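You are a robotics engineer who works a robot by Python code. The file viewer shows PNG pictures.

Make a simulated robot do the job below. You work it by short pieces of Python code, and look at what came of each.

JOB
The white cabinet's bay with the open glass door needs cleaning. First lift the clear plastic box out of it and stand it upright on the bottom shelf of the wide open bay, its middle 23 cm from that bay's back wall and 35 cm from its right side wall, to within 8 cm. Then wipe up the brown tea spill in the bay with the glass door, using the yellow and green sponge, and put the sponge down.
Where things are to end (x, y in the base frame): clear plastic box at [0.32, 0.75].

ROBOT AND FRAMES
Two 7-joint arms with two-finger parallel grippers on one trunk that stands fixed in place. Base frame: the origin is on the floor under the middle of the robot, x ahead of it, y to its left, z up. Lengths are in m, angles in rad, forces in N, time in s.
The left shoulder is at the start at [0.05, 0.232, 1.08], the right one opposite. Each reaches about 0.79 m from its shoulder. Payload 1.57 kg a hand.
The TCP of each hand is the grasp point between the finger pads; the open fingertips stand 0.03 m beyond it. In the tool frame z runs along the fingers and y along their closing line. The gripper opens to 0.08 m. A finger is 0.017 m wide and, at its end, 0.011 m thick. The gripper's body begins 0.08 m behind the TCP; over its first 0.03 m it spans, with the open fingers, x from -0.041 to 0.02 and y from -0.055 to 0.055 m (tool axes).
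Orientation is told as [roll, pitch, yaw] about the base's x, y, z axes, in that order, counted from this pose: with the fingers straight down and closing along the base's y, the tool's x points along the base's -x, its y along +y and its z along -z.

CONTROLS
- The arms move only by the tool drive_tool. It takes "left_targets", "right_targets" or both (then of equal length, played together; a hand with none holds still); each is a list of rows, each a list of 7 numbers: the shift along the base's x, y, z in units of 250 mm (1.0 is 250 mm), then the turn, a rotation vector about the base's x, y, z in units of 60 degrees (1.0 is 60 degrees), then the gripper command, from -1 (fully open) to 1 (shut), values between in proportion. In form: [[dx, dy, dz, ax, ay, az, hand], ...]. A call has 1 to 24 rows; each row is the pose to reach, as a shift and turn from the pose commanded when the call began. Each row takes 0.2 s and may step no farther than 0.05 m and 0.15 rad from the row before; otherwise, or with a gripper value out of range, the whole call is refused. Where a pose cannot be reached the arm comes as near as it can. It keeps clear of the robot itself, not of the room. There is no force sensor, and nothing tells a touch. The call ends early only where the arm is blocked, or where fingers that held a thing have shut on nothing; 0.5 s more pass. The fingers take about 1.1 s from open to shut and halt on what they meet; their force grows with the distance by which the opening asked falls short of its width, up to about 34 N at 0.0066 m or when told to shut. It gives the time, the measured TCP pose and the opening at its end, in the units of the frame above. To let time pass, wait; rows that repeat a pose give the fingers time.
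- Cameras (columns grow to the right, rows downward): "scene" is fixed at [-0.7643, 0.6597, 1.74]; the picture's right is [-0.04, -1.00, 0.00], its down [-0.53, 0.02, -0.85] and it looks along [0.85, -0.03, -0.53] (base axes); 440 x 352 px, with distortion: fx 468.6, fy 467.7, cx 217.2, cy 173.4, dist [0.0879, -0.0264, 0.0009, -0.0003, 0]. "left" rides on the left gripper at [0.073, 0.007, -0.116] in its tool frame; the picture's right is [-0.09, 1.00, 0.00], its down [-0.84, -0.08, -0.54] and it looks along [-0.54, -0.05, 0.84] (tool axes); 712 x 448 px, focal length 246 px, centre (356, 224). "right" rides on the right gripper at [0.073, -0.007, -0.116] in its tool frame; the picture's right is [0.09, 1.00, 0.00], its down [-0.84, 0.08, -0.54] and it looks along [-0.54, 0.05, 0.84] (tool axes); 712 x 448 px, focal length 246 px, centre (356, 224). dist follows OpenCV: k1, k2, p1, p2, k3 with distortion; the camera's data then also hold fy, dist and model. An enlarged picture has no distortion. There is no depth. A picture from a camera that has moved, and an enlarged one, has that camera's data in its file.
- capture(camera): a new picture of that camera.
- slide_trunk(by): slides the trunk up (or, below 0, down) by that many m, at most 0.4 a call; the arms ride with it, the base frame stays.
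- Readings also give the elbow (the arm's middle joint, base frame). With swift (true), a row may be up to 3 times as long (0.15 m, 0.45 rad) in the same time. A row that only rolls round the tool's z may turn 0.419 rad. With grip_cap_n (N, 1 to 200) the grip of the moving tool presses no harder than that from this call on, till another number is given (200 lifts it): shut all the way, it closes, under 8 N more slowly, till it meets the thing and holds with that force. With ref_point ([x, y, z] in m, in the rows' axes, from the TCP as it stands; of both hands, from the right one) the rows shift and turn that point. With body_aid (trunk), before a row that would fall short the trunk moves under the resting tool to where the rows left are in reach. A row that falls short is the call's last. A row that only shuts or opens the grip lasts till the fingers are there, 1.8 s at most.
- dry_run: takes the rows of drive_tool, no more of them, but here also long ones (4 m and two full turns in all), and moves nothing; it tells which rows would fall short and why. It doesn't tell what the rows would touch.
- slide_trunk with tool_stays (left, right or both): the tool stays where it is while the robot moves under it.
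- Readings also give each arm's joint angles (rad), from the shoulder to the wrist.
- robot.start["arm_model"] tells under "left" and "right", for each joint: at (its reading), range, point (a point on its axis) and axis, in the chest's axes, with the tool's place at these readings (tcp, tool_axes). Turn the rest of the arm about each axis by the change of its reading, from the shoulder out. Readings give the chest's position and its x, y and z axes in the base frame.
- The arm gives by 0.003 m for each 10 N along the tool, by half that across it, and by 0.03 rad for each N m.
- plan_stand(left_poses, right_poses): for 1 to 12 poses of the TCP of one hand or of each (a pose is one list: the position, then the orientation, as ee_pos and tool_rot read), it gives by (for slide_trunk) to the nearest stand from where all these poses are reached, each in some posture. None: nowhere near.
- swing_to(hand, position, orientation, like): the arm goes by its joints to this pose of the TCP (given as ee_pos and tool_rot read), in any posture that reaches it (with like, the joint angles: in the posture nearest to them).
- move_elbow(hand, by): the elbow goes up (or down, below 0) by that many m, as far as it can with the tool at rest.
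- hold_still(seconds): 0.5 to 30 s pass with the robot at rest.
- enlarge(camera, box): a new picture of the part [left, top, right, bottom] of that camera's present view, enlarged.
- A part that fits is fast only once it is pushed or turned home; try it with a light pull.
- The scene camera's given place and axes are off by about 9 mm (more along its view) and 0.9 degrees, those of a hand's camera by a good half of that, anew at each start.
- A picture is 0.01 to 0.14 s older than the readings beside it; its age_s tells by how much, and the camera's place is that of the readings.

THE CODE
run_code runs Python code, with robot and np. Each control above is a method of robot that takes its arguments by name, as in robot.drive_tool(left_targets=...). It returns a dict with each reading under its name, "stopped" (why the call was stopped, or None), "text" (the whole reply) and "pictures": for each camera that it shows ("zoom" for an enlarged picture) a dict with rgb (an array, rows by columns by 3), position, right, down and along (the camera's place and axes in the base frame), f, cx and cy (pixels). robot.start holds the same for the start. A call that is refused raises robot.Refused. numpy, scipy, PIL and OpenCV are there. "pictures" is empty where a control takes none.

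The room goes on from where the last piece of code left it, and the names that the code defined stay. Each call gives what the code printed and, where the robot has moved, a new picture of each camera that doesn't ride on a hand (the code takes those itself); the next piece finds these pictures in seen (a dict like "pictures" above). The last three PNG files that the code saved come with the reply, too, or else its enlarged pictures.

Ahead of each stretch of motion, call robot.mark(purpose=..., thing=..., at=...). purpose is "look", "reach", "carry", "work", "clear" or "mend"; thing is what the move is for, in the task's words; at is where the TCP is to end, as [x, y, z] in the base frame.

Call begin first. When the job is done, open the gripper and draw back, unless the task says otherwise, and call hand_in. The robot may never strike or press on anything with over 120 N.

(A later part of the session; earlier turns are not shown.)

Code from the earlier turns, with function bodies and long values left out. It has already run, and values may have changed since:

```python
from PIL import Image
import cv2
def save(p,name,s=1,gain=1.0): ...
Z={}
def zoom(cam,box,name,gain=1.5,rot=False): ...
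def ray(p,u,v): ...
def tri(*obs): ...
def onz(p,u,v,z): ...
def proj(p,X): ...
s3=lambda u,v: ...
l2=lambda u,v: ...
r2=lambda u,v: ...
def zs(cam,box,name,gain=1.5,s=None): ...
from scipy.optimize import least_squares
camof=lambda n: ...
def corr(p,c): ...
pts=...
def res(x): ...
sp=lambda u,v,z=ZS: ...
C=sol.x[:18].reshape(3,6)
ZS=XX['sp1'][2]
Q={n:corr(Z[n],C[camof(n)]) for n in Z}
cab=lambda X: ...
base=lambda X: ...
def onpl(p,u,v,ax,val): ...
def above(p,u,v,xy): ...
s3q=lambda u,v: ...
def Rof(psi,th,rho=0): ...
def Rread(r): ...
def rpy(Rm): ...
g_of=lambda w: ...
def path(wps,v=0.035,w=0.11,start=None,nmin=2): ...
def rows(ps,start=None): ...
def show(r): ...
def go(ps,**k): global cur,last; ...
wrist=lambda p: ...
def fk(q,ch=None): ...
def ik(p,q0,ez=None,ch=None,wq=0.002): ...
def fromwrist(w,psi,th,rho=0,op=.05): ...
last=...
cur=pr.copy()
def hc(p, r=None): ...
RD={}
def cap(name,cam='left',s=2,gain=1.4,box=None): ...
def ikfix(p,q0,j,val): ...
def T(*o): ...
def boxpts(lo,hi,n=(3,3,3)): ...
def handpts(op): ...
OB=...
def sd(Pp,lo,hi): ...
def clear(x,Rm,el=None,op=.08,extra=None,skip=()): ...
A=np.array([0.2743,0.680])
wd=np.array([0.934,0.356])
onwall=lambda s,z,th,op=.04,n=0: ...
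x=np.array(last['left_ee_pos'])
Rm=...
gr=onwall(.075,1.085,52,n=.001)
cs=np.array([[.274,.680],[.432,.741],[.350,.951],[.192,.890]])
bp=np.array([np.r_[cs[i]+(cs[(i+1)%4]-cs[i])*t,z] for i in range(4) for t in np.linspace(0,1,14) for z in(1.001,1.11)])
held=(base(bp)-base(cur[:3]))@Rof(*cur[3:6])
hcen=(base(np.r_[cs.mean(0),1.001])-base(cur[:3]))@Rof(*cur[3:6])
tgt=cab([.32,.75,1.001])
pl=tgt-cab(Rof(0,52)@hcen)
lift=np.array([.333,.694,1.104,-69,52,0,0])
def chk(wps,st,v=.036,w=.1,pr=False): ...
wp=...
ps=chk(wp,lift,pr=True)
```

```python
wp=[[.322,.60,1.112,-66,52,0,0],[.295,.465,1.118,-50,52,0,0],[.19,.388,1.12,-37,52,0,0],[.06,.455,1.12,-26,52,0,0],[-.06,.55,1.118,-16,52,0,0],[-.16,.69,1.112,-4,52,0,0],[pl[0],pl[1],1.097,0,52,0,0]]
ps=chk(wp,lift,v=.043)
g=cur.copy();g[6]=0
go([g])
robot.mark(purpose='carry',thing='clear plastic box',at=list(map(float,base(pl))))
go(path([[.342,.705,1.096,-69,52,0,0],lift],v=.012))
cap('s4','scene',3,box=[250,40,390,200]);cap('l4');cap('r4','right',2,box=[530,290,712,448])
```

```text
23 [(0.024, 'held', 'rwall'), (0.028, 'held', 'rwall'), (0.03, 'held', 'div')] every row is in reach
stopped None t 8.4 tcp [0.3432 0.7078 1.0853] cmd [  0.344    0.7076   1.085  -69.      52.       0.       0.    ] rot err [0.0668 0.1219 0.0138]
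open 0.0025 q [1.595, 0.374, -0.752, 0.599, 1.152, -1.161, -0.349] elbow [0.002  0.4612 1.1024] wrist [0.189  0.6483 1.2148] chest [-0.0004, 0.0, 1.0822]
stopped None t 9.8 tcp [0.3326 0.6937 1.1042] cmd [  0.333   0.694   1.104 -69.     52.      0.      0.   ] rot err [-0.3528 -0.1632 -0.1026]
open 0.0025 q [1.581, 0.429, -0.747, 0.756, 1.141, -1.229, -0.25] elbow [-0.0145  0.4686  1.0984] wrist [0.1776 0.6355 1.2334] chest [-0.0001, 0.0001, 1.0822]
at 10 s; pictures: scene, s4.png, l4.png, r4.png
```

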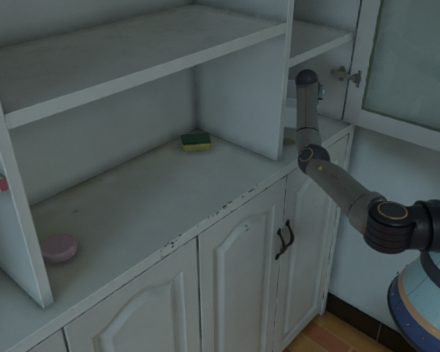

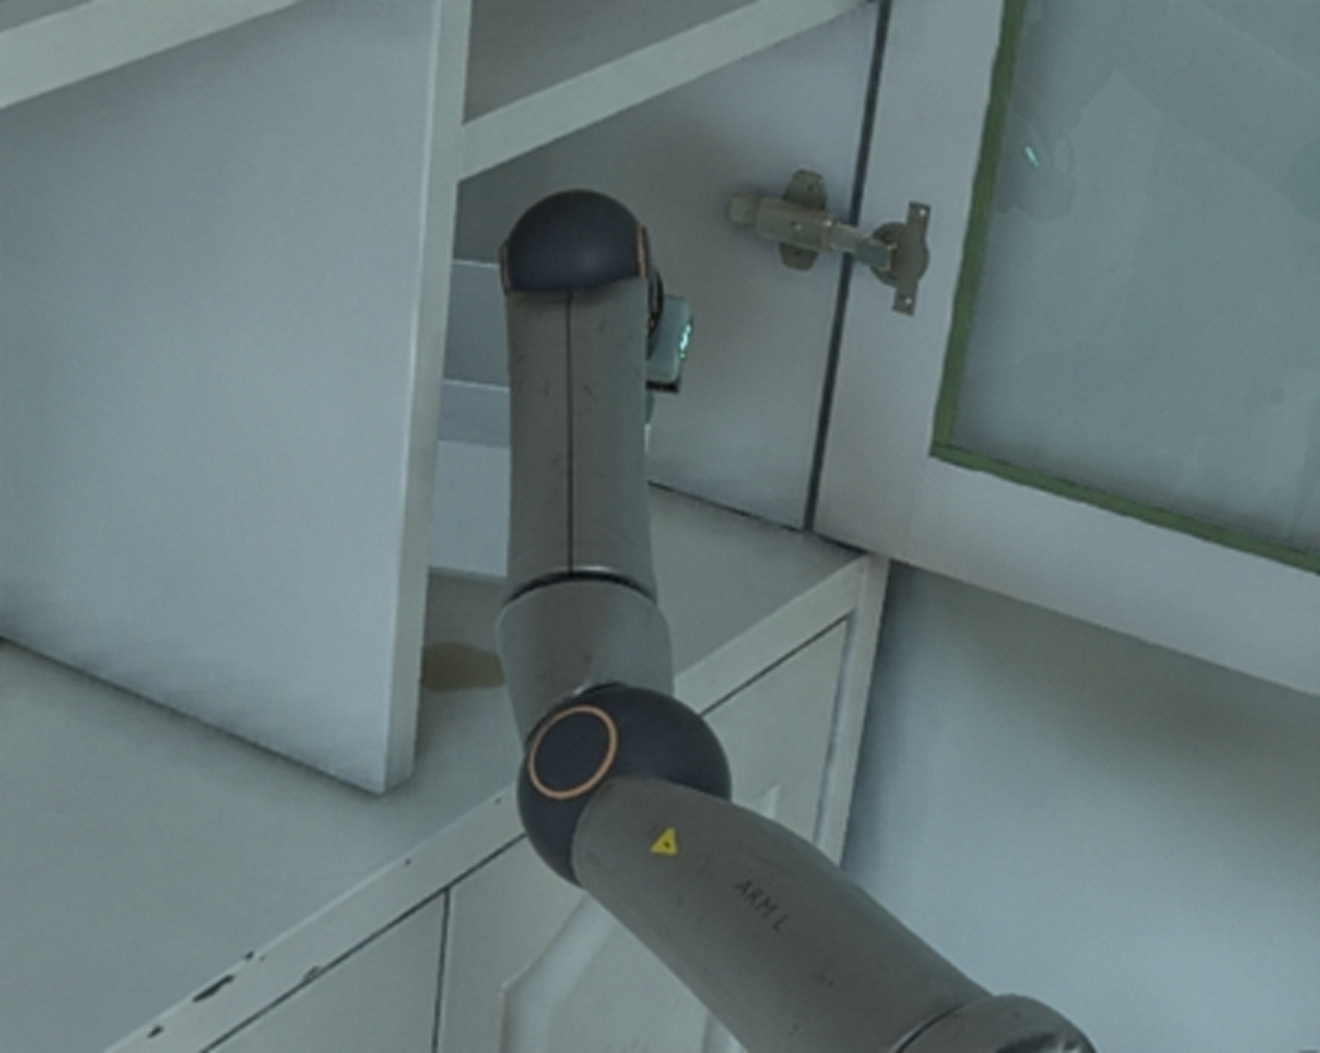

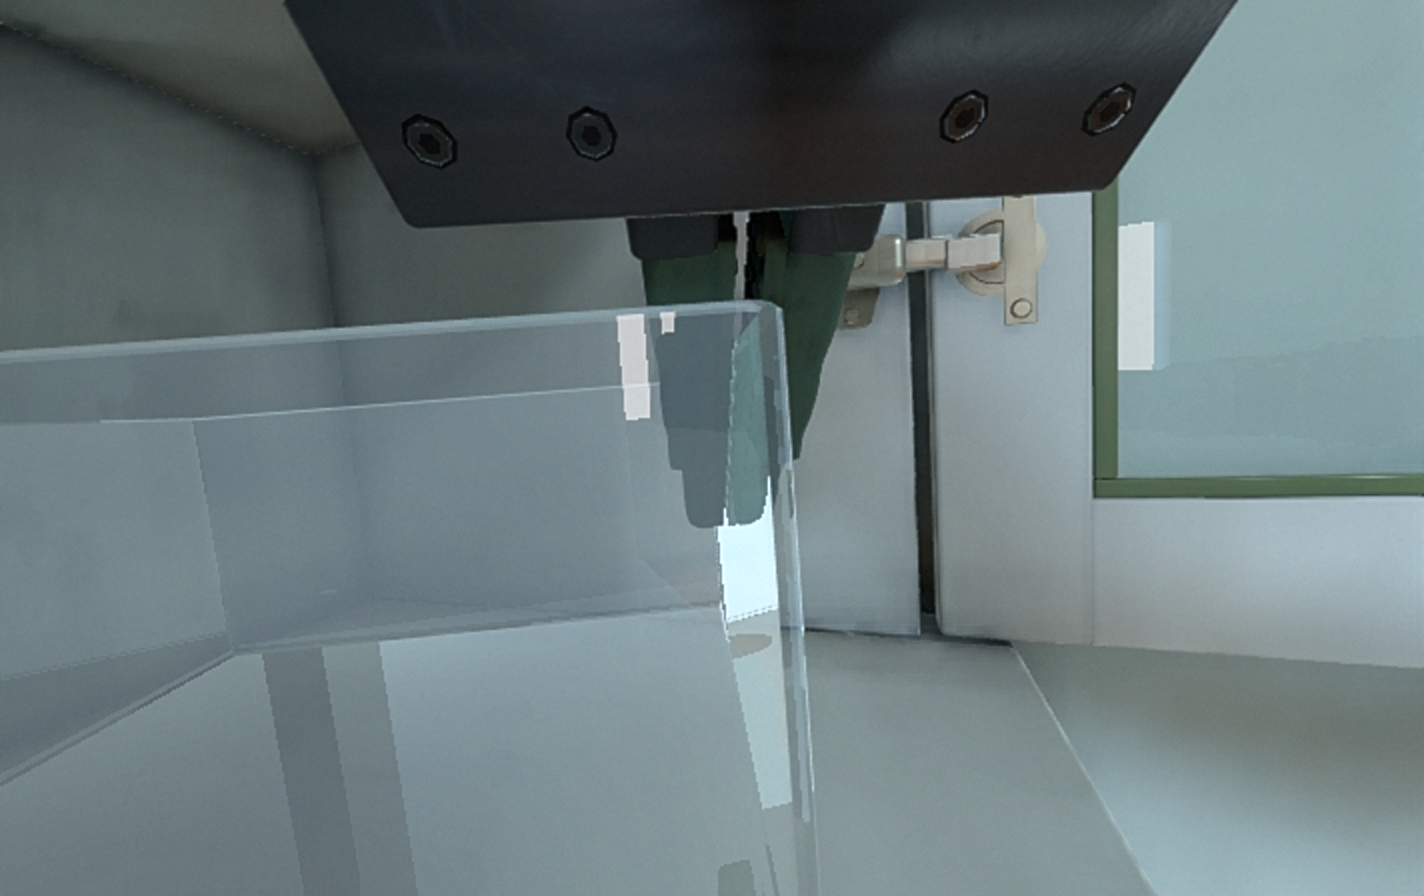

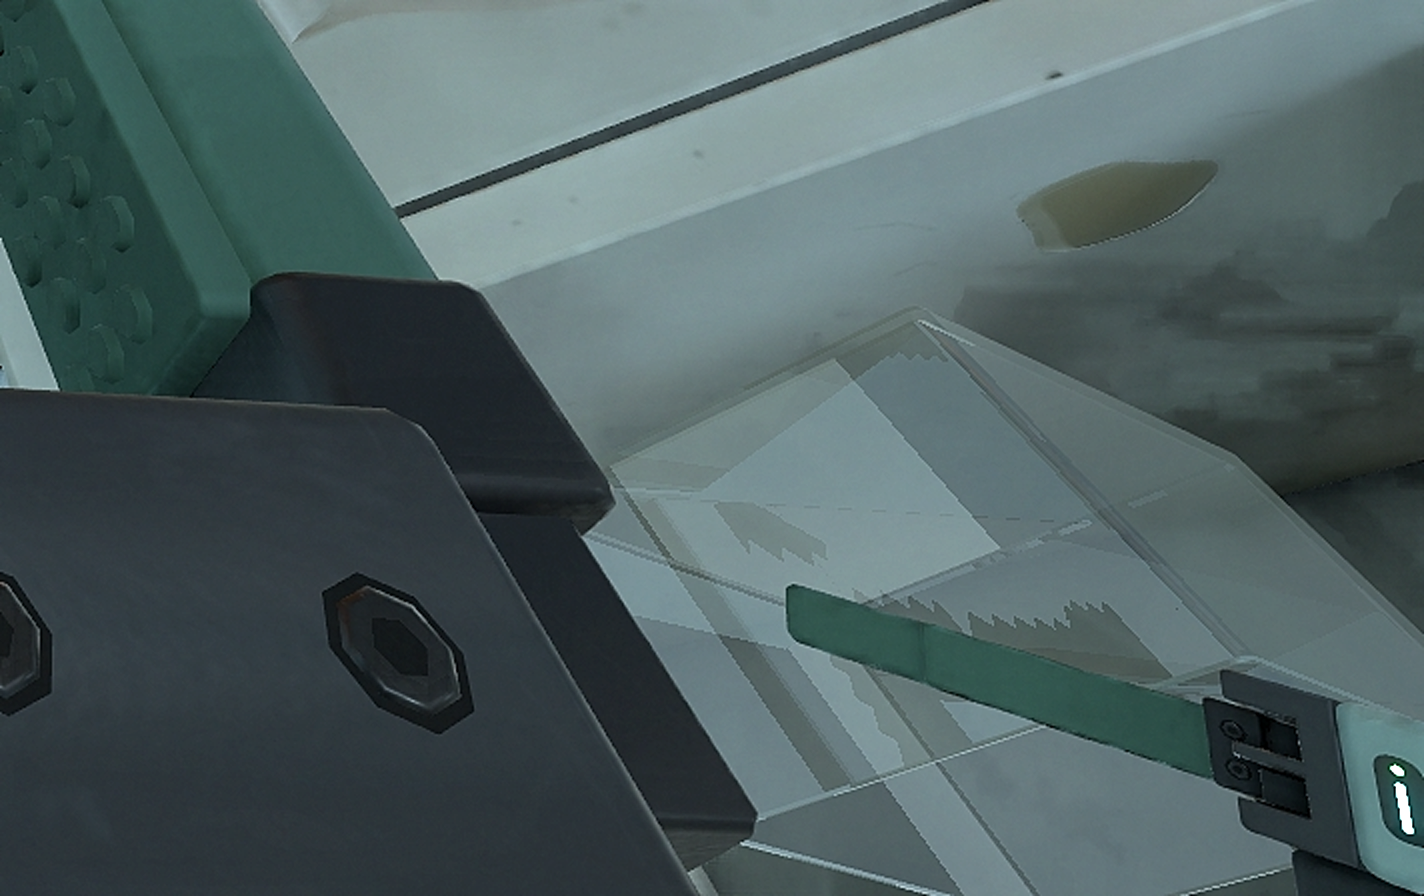

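```python
ps=path(wp,v=.043,w=.1)
t=robot.dry_run(left_targets=rows(ps))['text'];print(t)
if t.startswith('every'):
    go(ps)
    if not last['stopped'] and np.linalg.norm(cab(last['left_ee_pos'])-cur[:3])<.005:
        go(path([[pl[0],pl[1],1.0845,0,52,0,0]],v=.012))
cap('s5','scene',3);cap('l5')
```

```text
every row is in reach
stopped None t 14.7 tcp [-0.1943  0.7467  1.098 ] cmd [-0.1919  0.7478  1.097  -0.     52.      0.      0.    ] rot err [ 0.7696  0.0675 -0.2758]
open 0.0025 q [2.08, 1.703, -1.513, 1.696, 0.976, -1.415, 0.641] elbow [-0.3496  0.3973  1.0719] wrist [-0.195   0.5795  1.2251] chest [-0.0004, -0.0002, 1.0815]
stopped None t 15.5 tcp [-0.1948  0.7458  1.0933] cmd [-0.1919  0.7478  1.0845  0.     52.      0.      0.    ] rot err [ 0.7694 -0.0017 -0.252 ]
open 0.0025 q [2.068, 1.712, -1.517, 1.707, 0.976, -1.405, 0.651] elbow [-0.3521  0.3937  1.0721] wrist [-0.1955  0.5786  1.2204] chest [-0.0017, -0.0001, 1.0804]
at 16 s; pictures: scene, s5.png, l5.png
```

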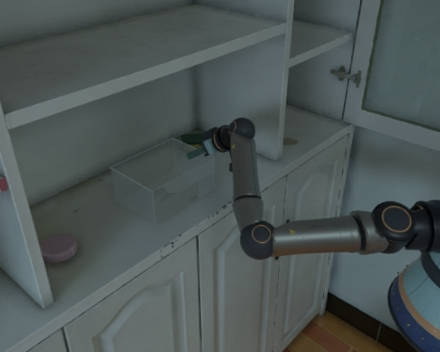

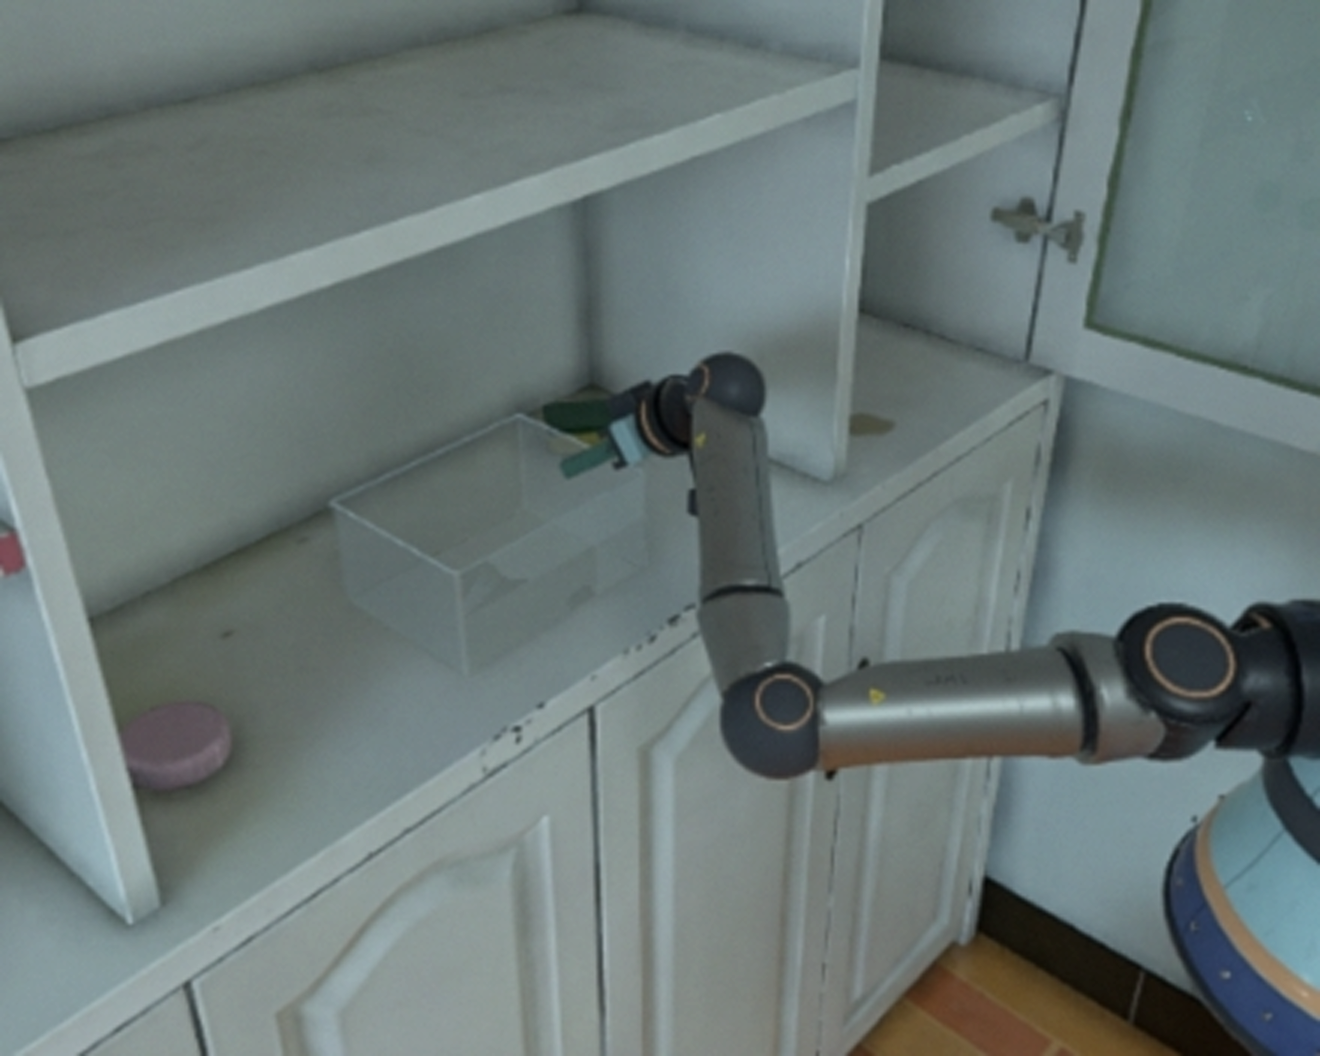

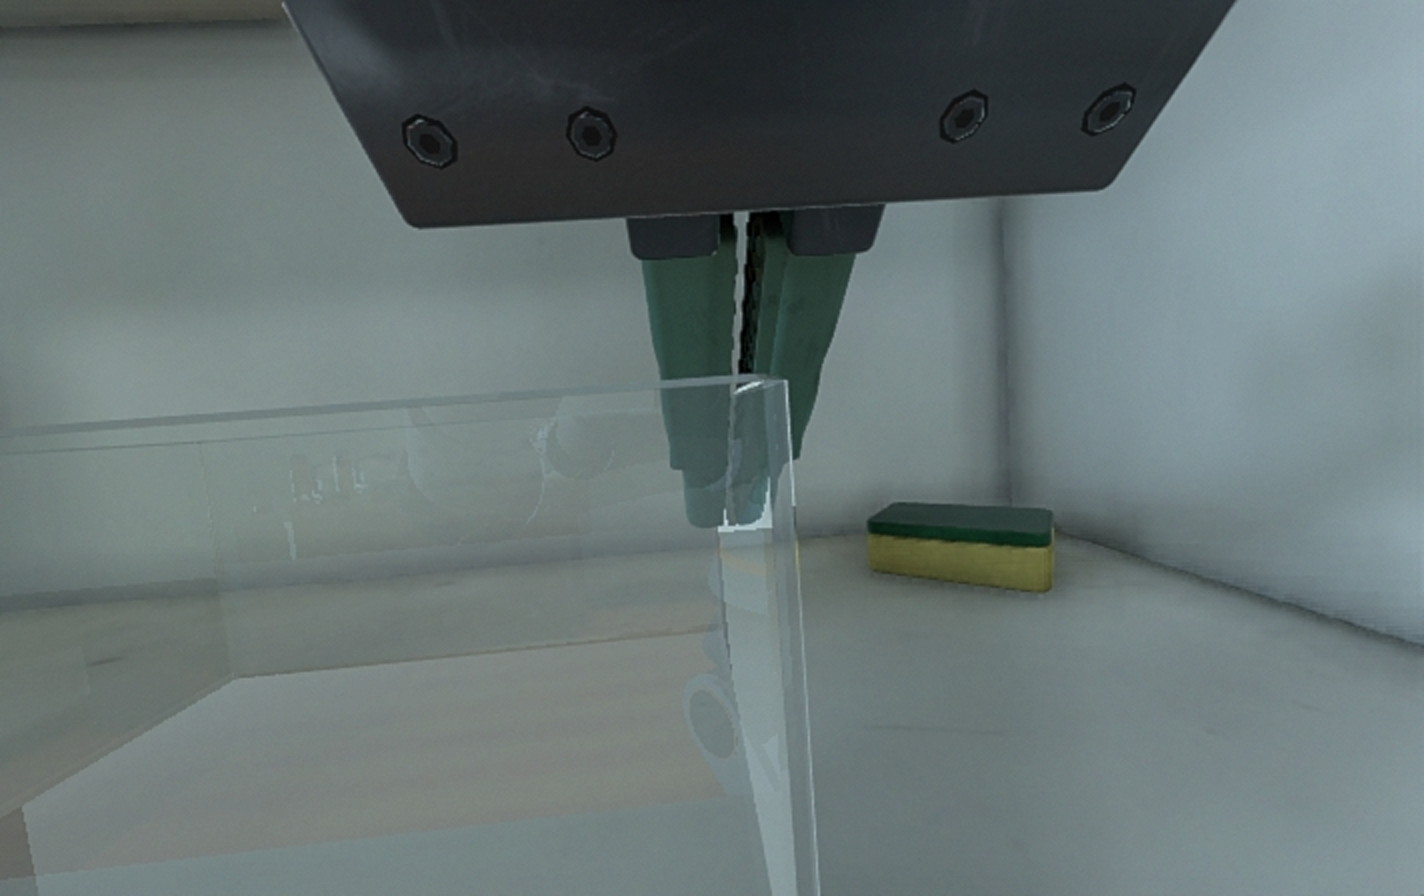

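```python
cap('l5z','left',2,box=[170,135,300,215],gain=1.7)
print([cab(onz(Q['s5'],u,v,1.11)) for u,v in[(331,503),(457,573),(518,415)]],cab(onz(Q['s5'],466,677,ZS)))
cap('s5z','scene',3,box=[265,120,325,165])
```

```text
[array([-0.4176,  0.8326,  1.11  ]), array([-0.4163,  0.6693,  1.11  ]), array([-0.1953,  0.8344,  1.11  ])] [-0.4137  0.6726  1.001 ]
at 16 s; pictures: l5z.png, s5z.png
```

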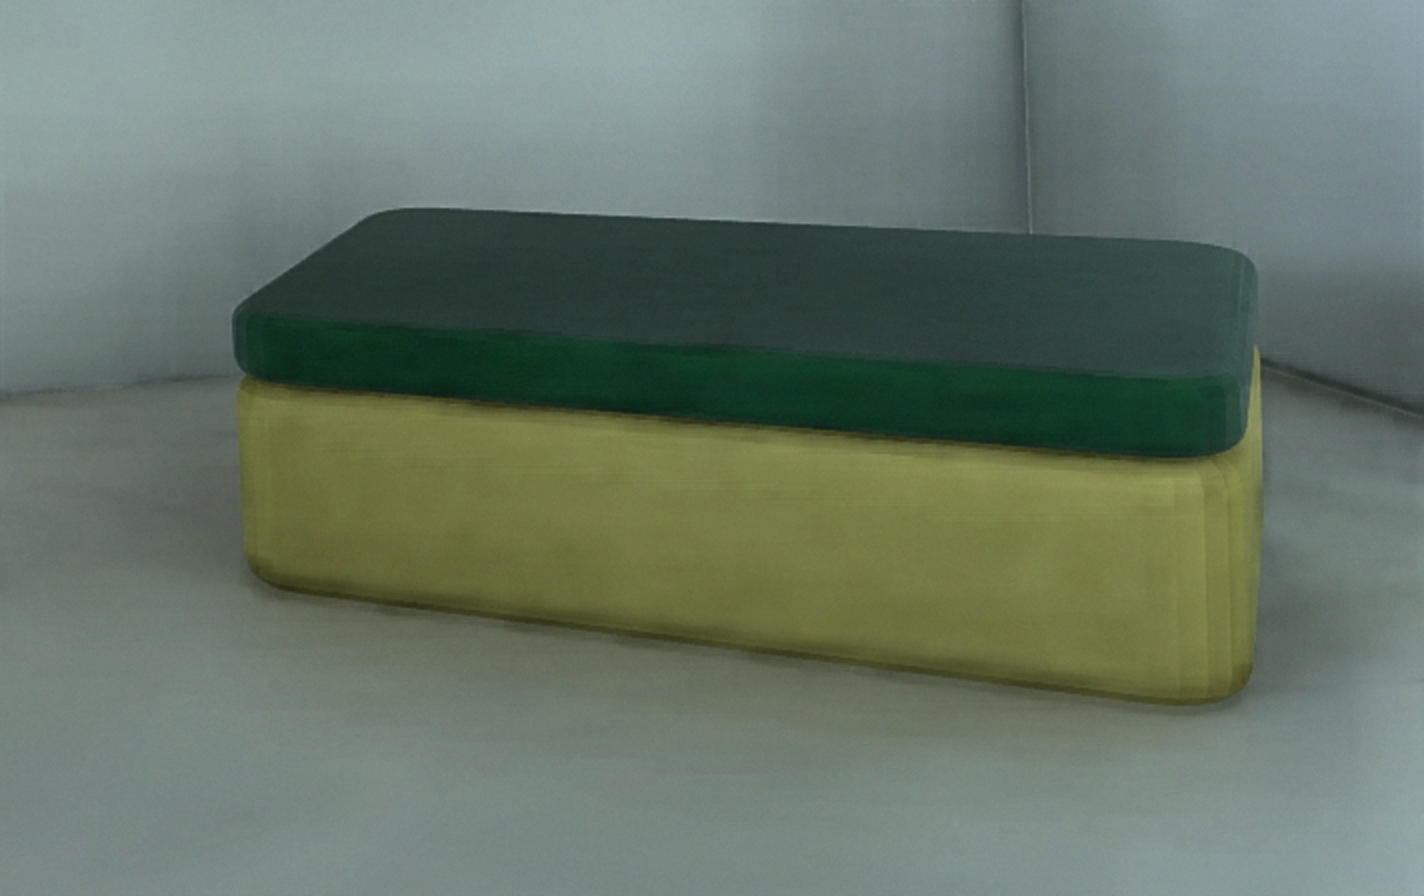

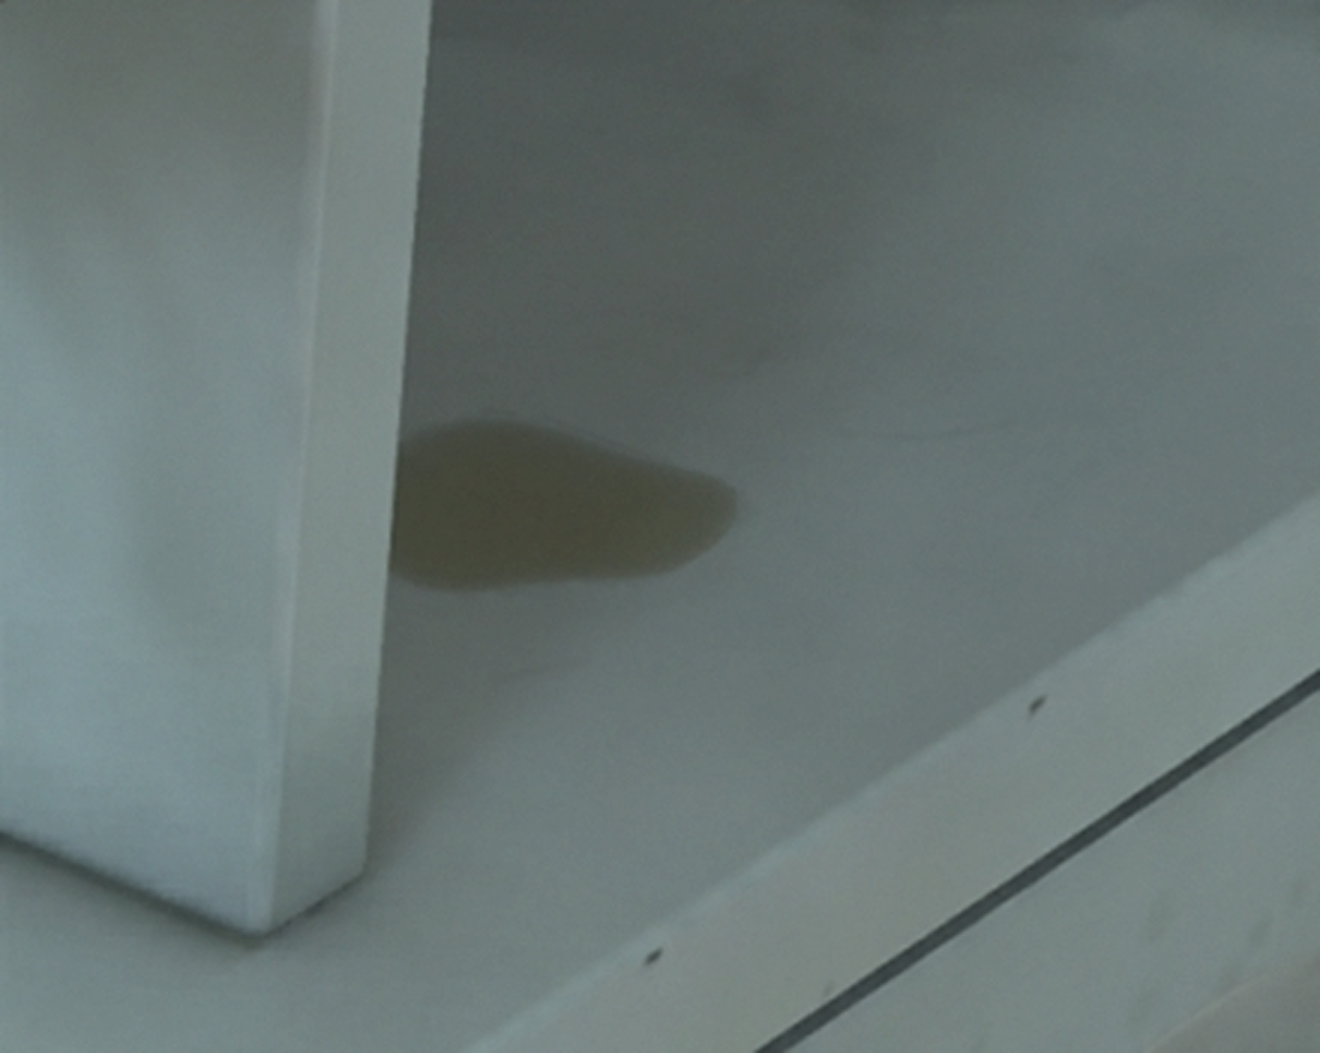

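```python
def qq(n,Cc):
    if n in RD:
        if n[0]=='l':
            Rn=Rread(RD[n])@Rread(robot.start).T;return corr(Z[n],np.r_[Rn@Cc[1,:3],Rn@Cc[1,3:]])
        return corr(Z[n],Cc[0 if n[0]=='s' else 2])
    return corr(Z[n],Cc[camof(n)])
pts['At']=[('l2',355,697),('l1',712,522),('s1z',520,577),('z6',526,257)]
pts['Dt']=[('l2',577,625),('l1',753,506),('s1z',599,441)]
pts['doorc']=[('s1z',941,619),('l1',915,542),('l2',947,701),('l3',1149,449),('l4',1094,497)]
pts['shc']=[('s1z',876,72),('l1',825,328),('l2',732,278)]
pts['screw']=[('s1z',910,435),('l2',850,518),('l3',1069,245),('l4',1021,308)]
pts['c1']=[('s5z',654,958),('l1',636,843),('z3',393,48),('a2',398,349)]
pts['c2']=[('s5z',1036,706),('l1',759,734),('z3',296,141),('a3',558,361)]
pts['div']+=[('l1',496,854)]
names=list(pts)
X0=np.array([tri(*[(Q[n],u,v) for n,u,v in pts[k]])[0] for k in names])
# sponge edges: (view,u,v, which) ; near/far long edges top/bottom ; left/right short edges
E=[('l5z',400,322,'nt'),('l5z',1100,370,'nt'),('l5z',400,606,'nb'),('l5z',1100,696,'nb'),('l5z',500,210,'ft'),('l5z',1100,237,'ft'),('l5z',305,260,'lt'),('l5z',1256,320,'rt'),
('z5',260,332,'ft'),('z5',440,311,'ft'),('z5',230,135,'nb'),('z5',420,110,'nb'),('z5',513,236,'lt'),('z5',162,210,'rb'),('z5',280,202,'nt'),('z5',480,167,'nt'),
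('z4',130,138,'ft'),('z4',240,130,'ft'),('z4',130,247,'nb'),('z4',265,237,'nb'),('z4',101,168,'lt'),('z4',280,156,'rt')]
def spc(s,l,w,t):
    ul=np.array([-np.sin(s[2]),np.cos(s[2])]);uw=np.array([np.cos(s[2]),np.sin(s[2])])
    return np.r_[s[:2]+l*s[3]/2*ul+w*s[4]/2*uw,s[6]+t*s[5]]
def res2(x):
    Cc=x[:18].reshape(3,6);s=x[18:25];X=dict(zip(names,x[25:].reshape(-1,3)));r=[]
    QQ={n:qq(n,Cc) for n in Z}
    for k in names:
        for n,u,v in pts[k]: r+=list((proj(QQ[n],X[k])[0]-[u,v])/max(1,Z[n]['f']/(1000 if n[0]=='s' or n in('a1','z1') else 350)))
    for i,(a,b) in enumerate([(0.9,0.009),(.5,.005),(.5,.005)]): r+=list(Cc[i,:3]/np.radians(a*.7))+list(Cc[i,3:]/(b*.7))
    r+=list((proj(QQ['z1'],[0.0743,0.4036,1.3184])[0]-[243,231])/4)
    r+=[(X['hAt'][2]-X['hBt'][2])/.001,(X['hAb'][2]-X['hBb'][2])/.001,(X['At'][2]-X['Dt'][2])/.001,(s[6]-X['sp1'][2])/.001]
    r+=list((X['gap']-X['gapb'])[:2]/.002)
    for k in['sp2','box','div']: r.append((X[k][2]-X['sp1'][2])/.001)
    for n,op,uu in(('l2',.04,(662,797)),('l1',.08,(599,859))):
        Rm=Rread(RD[n]);xx=np.array(RD[n]['left_ee_pos'])
        r.append((proj(QQ[n],[xx+Rm@np.array([.0085,sg*op/2,.028]) for sg in(1,-1)])[:,0].mean()-np.mean(uu))/1.5)
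    for n,u,v,k in E:
        t=1 if k[1]=='t' else 0
        e={'n':((-1,-1),(1,-1)),'f':((-1,1),(1,1)),'l':((1,-1),(1,1)),'r':((-1,-1),(-1,1))}[k[0]]
        p=proj(QQ[n],base([spc(s,*c,t) for c in e]));d=p[1]-p[0];d/=np.linalg.norm(d);w=np.array([u,v])-p[0]
        r.append((d[0]*w[1]-d[1]*w[0])/(8 if n=='l5z' else 3))
    return np.array(r)
sol2=least_squares(res2,np.r_[C.ravel(),-.044,.893,np.radians(52),.095,.06,.032,1.001,X0.ravel()],loss='soft_l1',x_scale=.01)
C=sol2.x[:18].reshape(3,6);SP=sol2.x[18:25];print(np.degrees(C[:,:3]),C[:,3:]);print(np.round(sol2.fun,1));print(SP,np.degrees(SP[2]))
for k,x in zip(names,sol2.x[25:].reshape(-1,3)):print(k,cab(x))
Q={n:qq(n,C) for n in Z}
print('divider foot line',cab(onz(Q['l5'],1423,647,SP[6])),cab(onz(Q['l5'],1200,577,SP[6])),cab(onz(Q['l1'],276,688,SP[6])),cab(onz(Q['l1'],400,782,SP[6])))
```

```text
[[ 0.1819 -0.4554 -0.3865]
 [-0.0032 -0.3777 -0.0792]
 [-0.1109 -0.6938  0.1068]] [[-0.0073 -0.0055  0.0032]
 [ 0.0038  0.0067 -0.0023]
 [-0.0009 -0.0001 -0.0022]]
[ -0.7   1.8   0.1   0.   -1.9  -0.1   1.   -0.8  -0.    0.    2.1   0.3   0.3   0.   -0.4   0.2   1.2   0.4   1.4  -0.4  -1.8  -0.2   0.   -1.2   0.2   0.2  -0.1  -1.5   0.1  -0.2  -0.1   0.4   0.1
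   0.2   0.1  -0.4  -0.    0.7   0.1   0.    0.    0.    0.2   0.2   0.2   0.1   0.1  -0.5  -0.2   0.3   0.4  -0.2  -0.4  -0.4  -0.6   0.2   0.2  -0.2  -0.4   0.    0.3  -0.5  -0.1   0.9  -0.8  -0.6
  -0.3  -0.6  -0.8   0.5  -0.9   0.1   0.2   0.2   0.2   0.7  -1.2  -1.2   0.9  -0.5   0.2   0.5   0.2  -0.1  -1.4  -1.    0.2   0.3  -0.2  -0.3  -1.1   0.1   1.    1.2  -0.7  -0.2   0.4  -1.1  -0.2
  -0.   -0.4  -0.2   0.3   0.1  -0.3   0.4   0.5   0.8  -0.6  -0.3   0.2  -0.5   0.3   0.5  -1.1  -0.1  -0.4  -1.1 -43.   38.9   0.2   0.3  -0.6  -1.1  -0.2  -1.3  -0.3  -0.5   0.3  -0.7  -0.6  -1.2
  -0.9   0.5  -0.   -1.1  -0.2   1.1   1.9  -0.6  -0.3  -2.    0.3  -0.2  -0.   -0.6   0.    0.3   2.    0.4   0.6   0.8   0.    0.   -0.2   0.5  -0.3   1.8  -1.6   0.3   0.3   0.2   0.2  -0.3  -0.4
  -0.2  -0.1  -0.1   0.7  -0.3   0.5  -0.   -0.3   0.4  -2.   -0.3  -0.3  -0.1  -0.2   0.2   0.8]
[-0.0443  0.8984  0.891   0.093   0.0631  0.0313  1.0032] 51.049928571792115
hAt [0.0879 0.6006 0.7582]
hBt [0.0391 0.5974 0.7562]
hBb [0.039  0.5988 0.6402]
hAb [0.0869 0.6028 0.6406]
gap [0.0632 0.6019 0.9636]
gapb [0.0632 0.6017 0.0683]
pc [0.0061 0.6013 0.88  ]
scuff [-0.1299  0.6017  0.858 ]
big [-0.1212  0.5984  0.999 ]
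sp1 [0.2167 0.6634 1.0025]
sp2 [0.2232 0.7115 1.0022]
box [0.2742 0.6878 1.003 ]
div [0.0562 0.6394 1.0022]
fl [0.4536 0.5979 0.0085]
At [0.274  0.6832 1.1129]
Dt [0.4303 0.7434 1.1123]
doorc [0.4434 0.5699 1.0708]
shc [0.4481 0.6418 1.2997]
screw [0.4396 0.5964 1.1503]
c1 [0.0943 0.5972 0.9985]
c2 [0.1946 0.5981 0.9983]
divider foot line [0.054  0.7712 1.0032] [0.0533 0.8472 1.0032] [0.0533 0.9792 1.0032] [0.0545 0.7316 1.0032]
at 16 s; pictures: none, as the robot has not moved
```

```python
pts['c2']=pts['c2'][:3];pts['c1']+=[('a3',558,361)]
sol2=least_squares(res2,sol2.x,loss='soft_l1',x_scale=.01)
C=sol2.x[:18].reshape(3,6);SP=sol2.x[18:25];print(np.degrees(C[:,:3]),C[:,3:],np.abs(sol2.fun).max());print(SP,np.degrees(SP[2]))
Q={n:qq(n,C) for n in Z};ZS=SP[6]
print('div',cab(onz(Q['l5'],1423,647,ZS)),cab(onz(Q['l5'],1200,577,ZS)),'corners',[spc(SP,l,w,1) for l,w in((-1,-1),(-1,1),(1,1),(1,-1))])
OB['div']=([.054,.635,1],[.081,1,2])
OB['boxR']=([-.197,.67,1],[-.193,.837,1.112]);OB['boxF']=([-.418,.668,1],[-.193,.673,1.112]);OB['boxB']=([-.418,.833,1],[-.193,.838,1.112])
tp=lambda p,t:np.array(p[:3])+cab(Rof(*p[3:6])@np.array(t))
hk=np.array([0,0,0,0,50,26,.08]);hk[:3]=np.array([.017,.907,ZS+.013])-tp(hk,[.0085,-.04,.03]);print('hook',hk,'left tip',tp(hk,[.0085,.04,.03]))
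hov=hk+[-.004,-.006,.03,0,0,0,0]
r1=cur+[-.001,0,.0085,0,0,0,0];r2_=r1+[0,0,0,0,0,0,.03]
ps=np.vstack([r1,r2_,path([[-.191,.755,1.135,0,52,0,.034],[-.16,.785,1.156,0,52,4,.045],[-.085,.85,1.135,0,51,17,.074],hov],start=r2_,v=.03)])
sw=hk+[-.056,-.036,0,0,0,0,0]
q=np.array(last['left_joint angles'])
for p in list(ps)+[hk,sw]:
    q,e=ik(p,q);print(p,round(e,4),clear(base(p[:3]),Rof(*p[3:6]),fk(q)[2][3],p[6])[:2])
print(robot.dry_run(left_targets=rows(list(ps)+[hk,sw]))['text'])
```

```text
[[ 0.2175 -0.5029 -0.3978]
 [ 0.0191 -0.3715  0.0083]
 [-0.0762 -0.7248  0.1442]] [[-0.0076 -0.0055  0.0028]
 [ 0.0043  0.0064 -0.0015]
 [-0.0007  0.0009 -0.0022]] 62.62766256339641
[-0.0444  0.8982  0.8933  0.0931  0.0632  0.0312  1.0044] 51.18498346633049
div [0.0543 0.7712 1.0044] [0.0536 0.8473 1.0044] corners [array([-0.028 ,  0.8445,  1.0356]), array([0.0116, 0.8937, 1.0356]), array([-0.0609,  0.952 ,  1.0356]), array([-0.1005,  0.9028,  1.0356])]
hook [-0.0152  0.9002  1.0559  0.     50.     26.      0.08  ] left tip [-0.0549  0.9295  1.0442]
[-0.1929  0.7478  1.093   0.     52.      0.      0.    ] 0.0 [(0.0, 'fing', 'boxR'), (0.014, 'body', 'boxF')]
[-0.1929  0.7478  1.093   0.     52.      0.      0.03  ] 0.0 [(0.011, 'fing', 'boxR'), (0.014, 'body', 'boxF')]
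[-0.1928  0.7483  1.1044  0.     52.      0.      0.0305] 0.0 [(0.011, 'fing', 'boxR'), (0.026, 'body', 'boxF')]
[-0.1918  0.7522  1.1269  0.     52.      0.      0.0326] 0.0 [(0.011, 'fing', 'boxR'), (0.048, 'body', 'boxR')]
[-0.1818  0.7653  1.1473  0.     52.      1.0696  0.0379] 0.0 [(0.011, 'fing', 'boxR'), (0.045, 'fing', 'boxB')]
[-0.1625  0.7827  1.1558  0.     52.      3.6431  0.0441] 0.0 [(0.02, 'fing', 'boxR'), (0.037, 'fing', 'boxB')]
[-0.1424  0.8012  1.1542  0.     51.8968  6.8452  0.0524] 0.0 [(0.024, 'fing', 'boxR'), (0.026, 'fing', 'boxB')]
[-0.1223  0.8192  1.1491  0.     51.619  10.4857  0.0617] 0.0 [(0.033, 'fing', 'boxB'), (0.033, 'fing', 'boxR')]
[-0.1021  0.8365  1.1419  0.     51.2745 14.161   0.0697] 0.0 [(0.05, 'fing', 'boxB'), (0.051, 'fing', 'boxR')]
[-0.0816  0.8526  1.1335  0.     50.9507 17.5229  0.0745] 0.0 [(0.064, 'cam', 'boxR'), (0.068, 'cam', 'boxF')]
[-0.0614  0.8672  1.1219  0.     50.6558 20.4796  0.0772] 0.0 [(0.05, 'body', 'div'), (0.064, 'motor', 'div')]
[-0.0422  0.8801  1.1072  0.     50.364  23.1154  0.0791] 0.0 [(0.03, 'body', 'div'), (0.043, 'motor', 'div')]
[-0.0268  0.8898  1.0933  0.     50.1217 25.0858  0.0799] 0.0 [(0.014, 'body', 'div'), (0.027, 'motor', 'div')]
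[-0.0192  0.8942  1.0859  0.     50.     26.      0.08  ] 0.0 [(0.006, 'body', 'div'), (0.019, 'motor', 'div')]
[-0.0152  0.9002  1.0559  0.     50.     26.      0.08  ] 0.0 [(0.002, 'body', 'div'), (0.012, 'fing', 'counter')]
[-0.0712  0.8642  1.0559  0.     50.     26.      0.08  ] 0.0 [(0.012, 'fing', 'counter'), (0.052, 'cam', 'boxR')]
every row is in reach
at 16 s; pictures: scene
```

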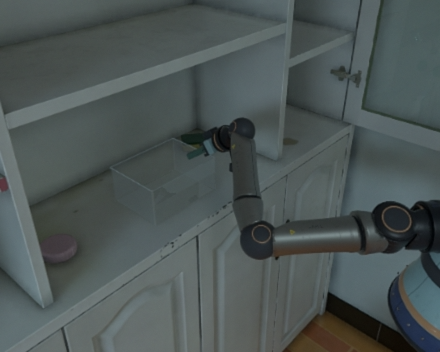

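```python
pts['c1']=pts['c1'][:4]
sol2=least_squares(res2,sol2.x,loss='soft_l1',x_scale=.01)
C=sol2.x[:18].reshape(3,6);SP=sol2.x[18:25];print(np.degrees(C[:,:3]),C[:,3:],np.abs(sol2.fun).max());print(SP,np.degrees(SP[2]))
Q={n:qq(n,C) for n in Z};ZS=SP[6]
hk=np.array([0,0,0,-4,50,26,.08]);hk[:3]=np.array([.0175,.906,ZS+.013])-tp(hk,[.0085,-.04,.03])
hov=hk+[-.006,-.008,.03,0,0,0,0]
robot.mark(purpose='clear',thing='clear plastic box',at=list(map(float,base([-.16,.785,1.156]))))
go([r1,r2_])
robot.mark(purpose='reach',thing='yellow and green sponge',at=list(map(float,base(hk[:3]))))
go(path([[-.191,.755,1.135,0,52,0,.034],[-.16,.785,1.156,0,52,4,.045],[-.085,.85,1.135,-2,51,17,.074],hov],v=.03))
cap('s6','scene',3,box=[100,80,300,240]);cap('l6')
```

```text
[[ 0.1853 -0.4692 -0.397 ]
 [-0.0119 -0.364  -0.0792]
 [-0.1149 -0.674   0.1049]] [[-0.0068 -0.0055  0.0028]
 [ 0.0039  0.0067 -0.0019]
 [-0.0006  0.0003 -0.0017]] 42.98319859022245
[-0.0442  0.8982  0.8916  0.093   0.0631  0.0313  1.0036] 51.082941538648726
stopped None t 16.4 tcp [-0.1942  0.7479  1.0926] cmd [-0.1929  0.7478  1.093   0.     52.      0.      0.03  ] rot err [-0.0325  0.1059 -0.1166]
open 0.0298 q [2.066, 1.702, -1.51, 1.695, 0.984, -1.419, 0.642] elbow [-0.348   0.3983  1.0723] wrist [-0.1943  0.5825  1.222 ] chest [-0.0008, 0.0001, 1.0783]
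stopped None t 19.3 tcp [-0.0214  0.8932  1.0839] cmd [-0.0211  0.8935  1.0851 -4.     50.     26.      0.08  ] rot err [-0.16    0.1166 -0.2169]
open 0.0785 q [1.854, 0.922, -1.518, 0.684, 1.066, -1.096, 0.044] elbow [-0.1537  0.4892  1.1353] wrist [-0.0329  0.7332  1.2194] chest [-0.0009, 0.0006, 1.0818]
at 19 s; pictures: scene, s6.png, l6.png
```

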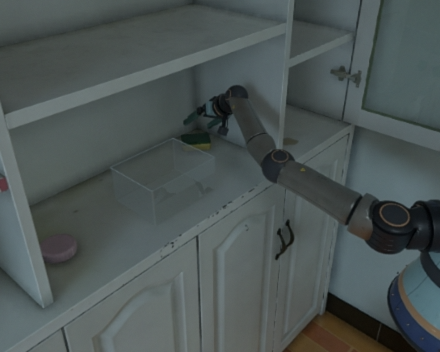

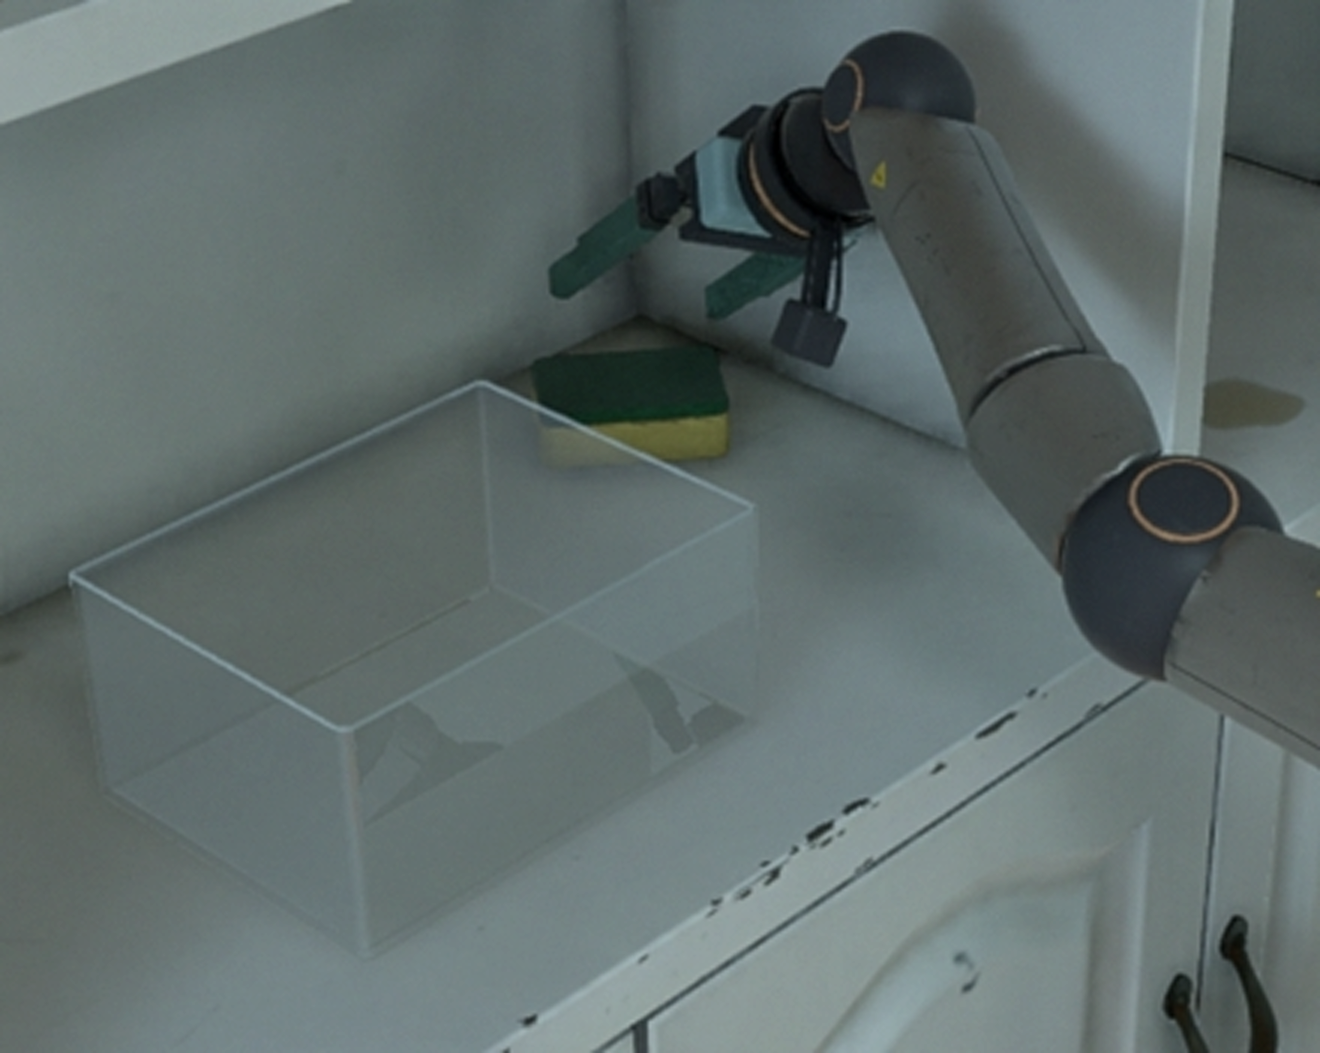

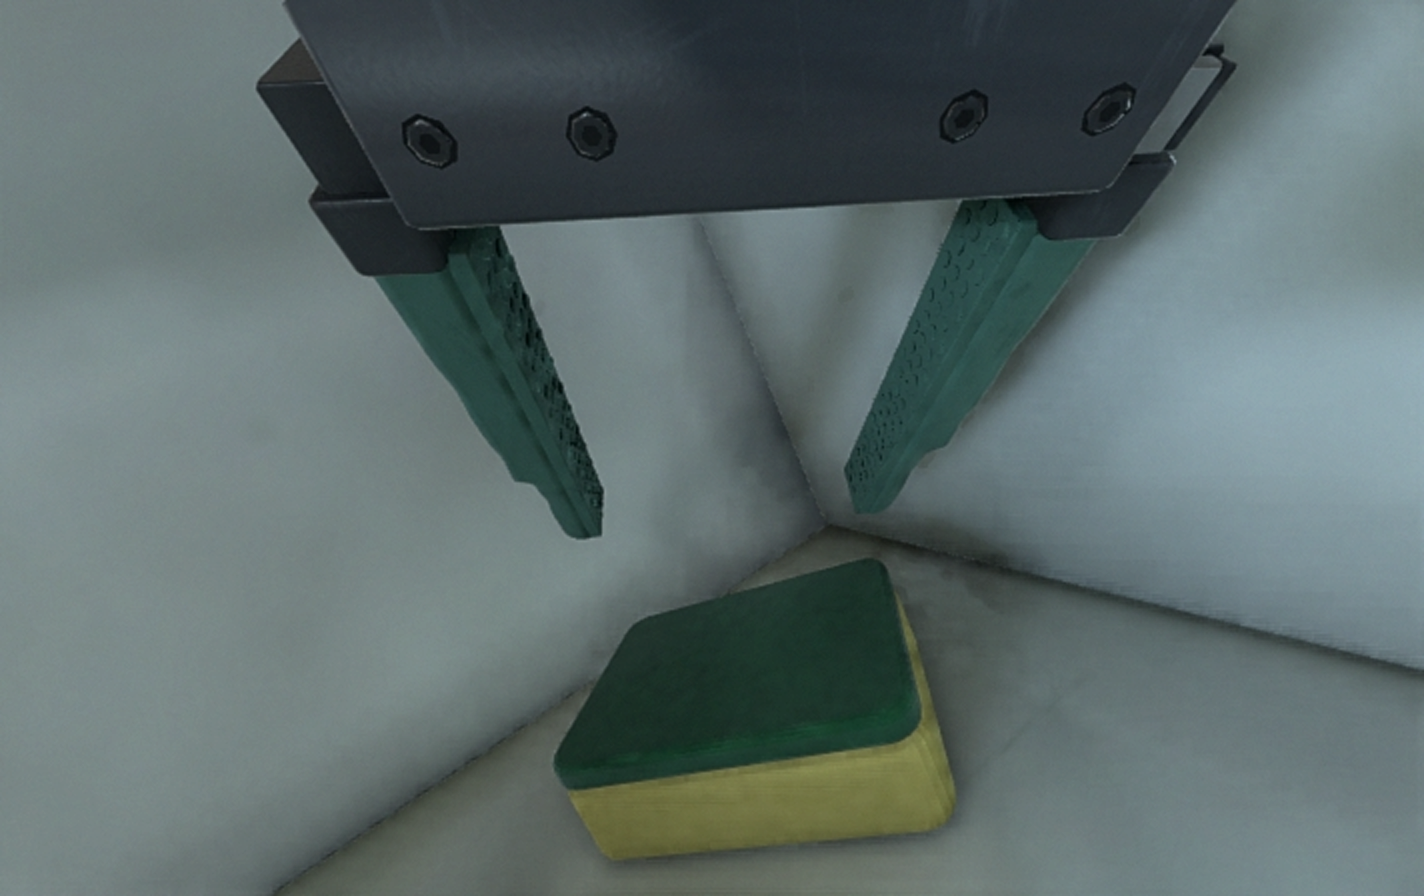

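```python
lab=[(k,n) for k in names for n,u,v in pts[k] for _ in(0,1)]
print([(lab[i] if i<len(lab) else i,round(f,1)) for i,f in enumerate(sol2.fun) if abs(f)>4])
bad={lab[i] for i,f in enumerate(sol2.fun) if abs(f)>10 and i<len(lab)}
for k,n in bad: pts[k]=[o for o in pts[k] if o[0]!=n]
E+=[('l6',670,610,'ft'),('l6',850,562,'ft'),('l6',592,692,'lt'),('l6',640,858,'nb'),('l6',900,833,'nb'),('l6',928,690,'rb'),('l6',700,745,'nt'),('l6',860,713,'nt')]
sol2=least_squares(res2,sol2.x,loss='soft_l1',x_scale=.01)
C=sol2.x[:18].reshape(3,6);SP=sol2.x[18:25];print(np.degrees(C[:,:3]),C[:,3:],np.abs(sol2.fun).max(),np.round(sol2.fun[-32:],1));print(SP,np.degrees(SP[2]))
Q={n:qq(n,C) for n in Z};ZS=SP[6]
print('div',cab(onz(Q['l6'],1423,668,ZS)),cab(onz(Q['l6'],828,524,ZS)))
def overlay(n,polys,name):
    im=np.clip(Z[n]['rgb']*1.4,0,255).astype(np.uint8).copy()
    for pp in polys: cv2.polylines(im,[np.round(proj(Q[n],base(np.array(pp)))).astype(np.int32)],True,(255,0,0),1)
    Image.fromarray(im).save(name)
spp=lambda s:[[spc(s,l,w,t) for l,w in((-1,-1),(-1,1),(1,1),(1,-1))] for t in(0,1)]
fing=lambda p,sg:[tp(p,[x,sg*p[6]/2,z]) for x,z in((.0085,.03),(-.0085,.03),(-.0085,-.04),(.0085,-.04))]
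pm=cur.copy();pm[:3]=cab(last['left_ee_pos']);pm[6]=.0785
overlay('l6',spp(SP)+[fing(pm,1),fing(pm,-1),fing(hk,-1)],'o.png')
print(spc(SP,-1,1,1),hk,[tp(hk,t) for t in([.02,-.04,-.08],[-.012,-.055,-.075],[.012,-.055,-.09],[-.0085,-.057,-.03])])
```

```text
[(('c1', 'a2'), np.float64(-43.0)), (('c1', 'a2'), np.float64(38.8))]
[[ 0.1683 -0.4366 -0.3911]
 [-0.0365 -0.3615 -0.1027]
 [-0.1277 -0.6528  0.1107]] [[-0.0063 -0.0054  0.0028]
 [ 0.0035  0.007  -0.0022]
 [-0.0008  0.0003 -0.0018]] 2.149796468965105 [ 2.  -1.3  0.3  0.2  0.2  0.1 -0.1 -0.3 -0.3 -0.2  0.1  0.9 -0.5  0.4 -0.3 -0.6  0.2 -2.1 -0.3 -0.3 -0.2 -0.3  0.2  0.7 -0.1 -0.4  0.6  0.2 -0.1  0.4 -0.4  0.9]
[-0.0442  0.8981  0.8938  0.0929  0.0625  0.0314  1.0029] 51.20899383585915
div [0.0563 0.8043 1.0029] [0.0548 0.9899 1.0029]
[0.0116 0.8933 1.0343] [-0.0151  0.9015  1.0551 -4.     50.     26.      0.08  ] [array([0.0061, 0.8157, 1.0794]), array([0.0348, 0.8318, 1.0931]), array([0.0226, 0.8072, 1.0863]), array([0.0373, 0.8636, 1.0611])]
at 19 s; pictures: o.png
```

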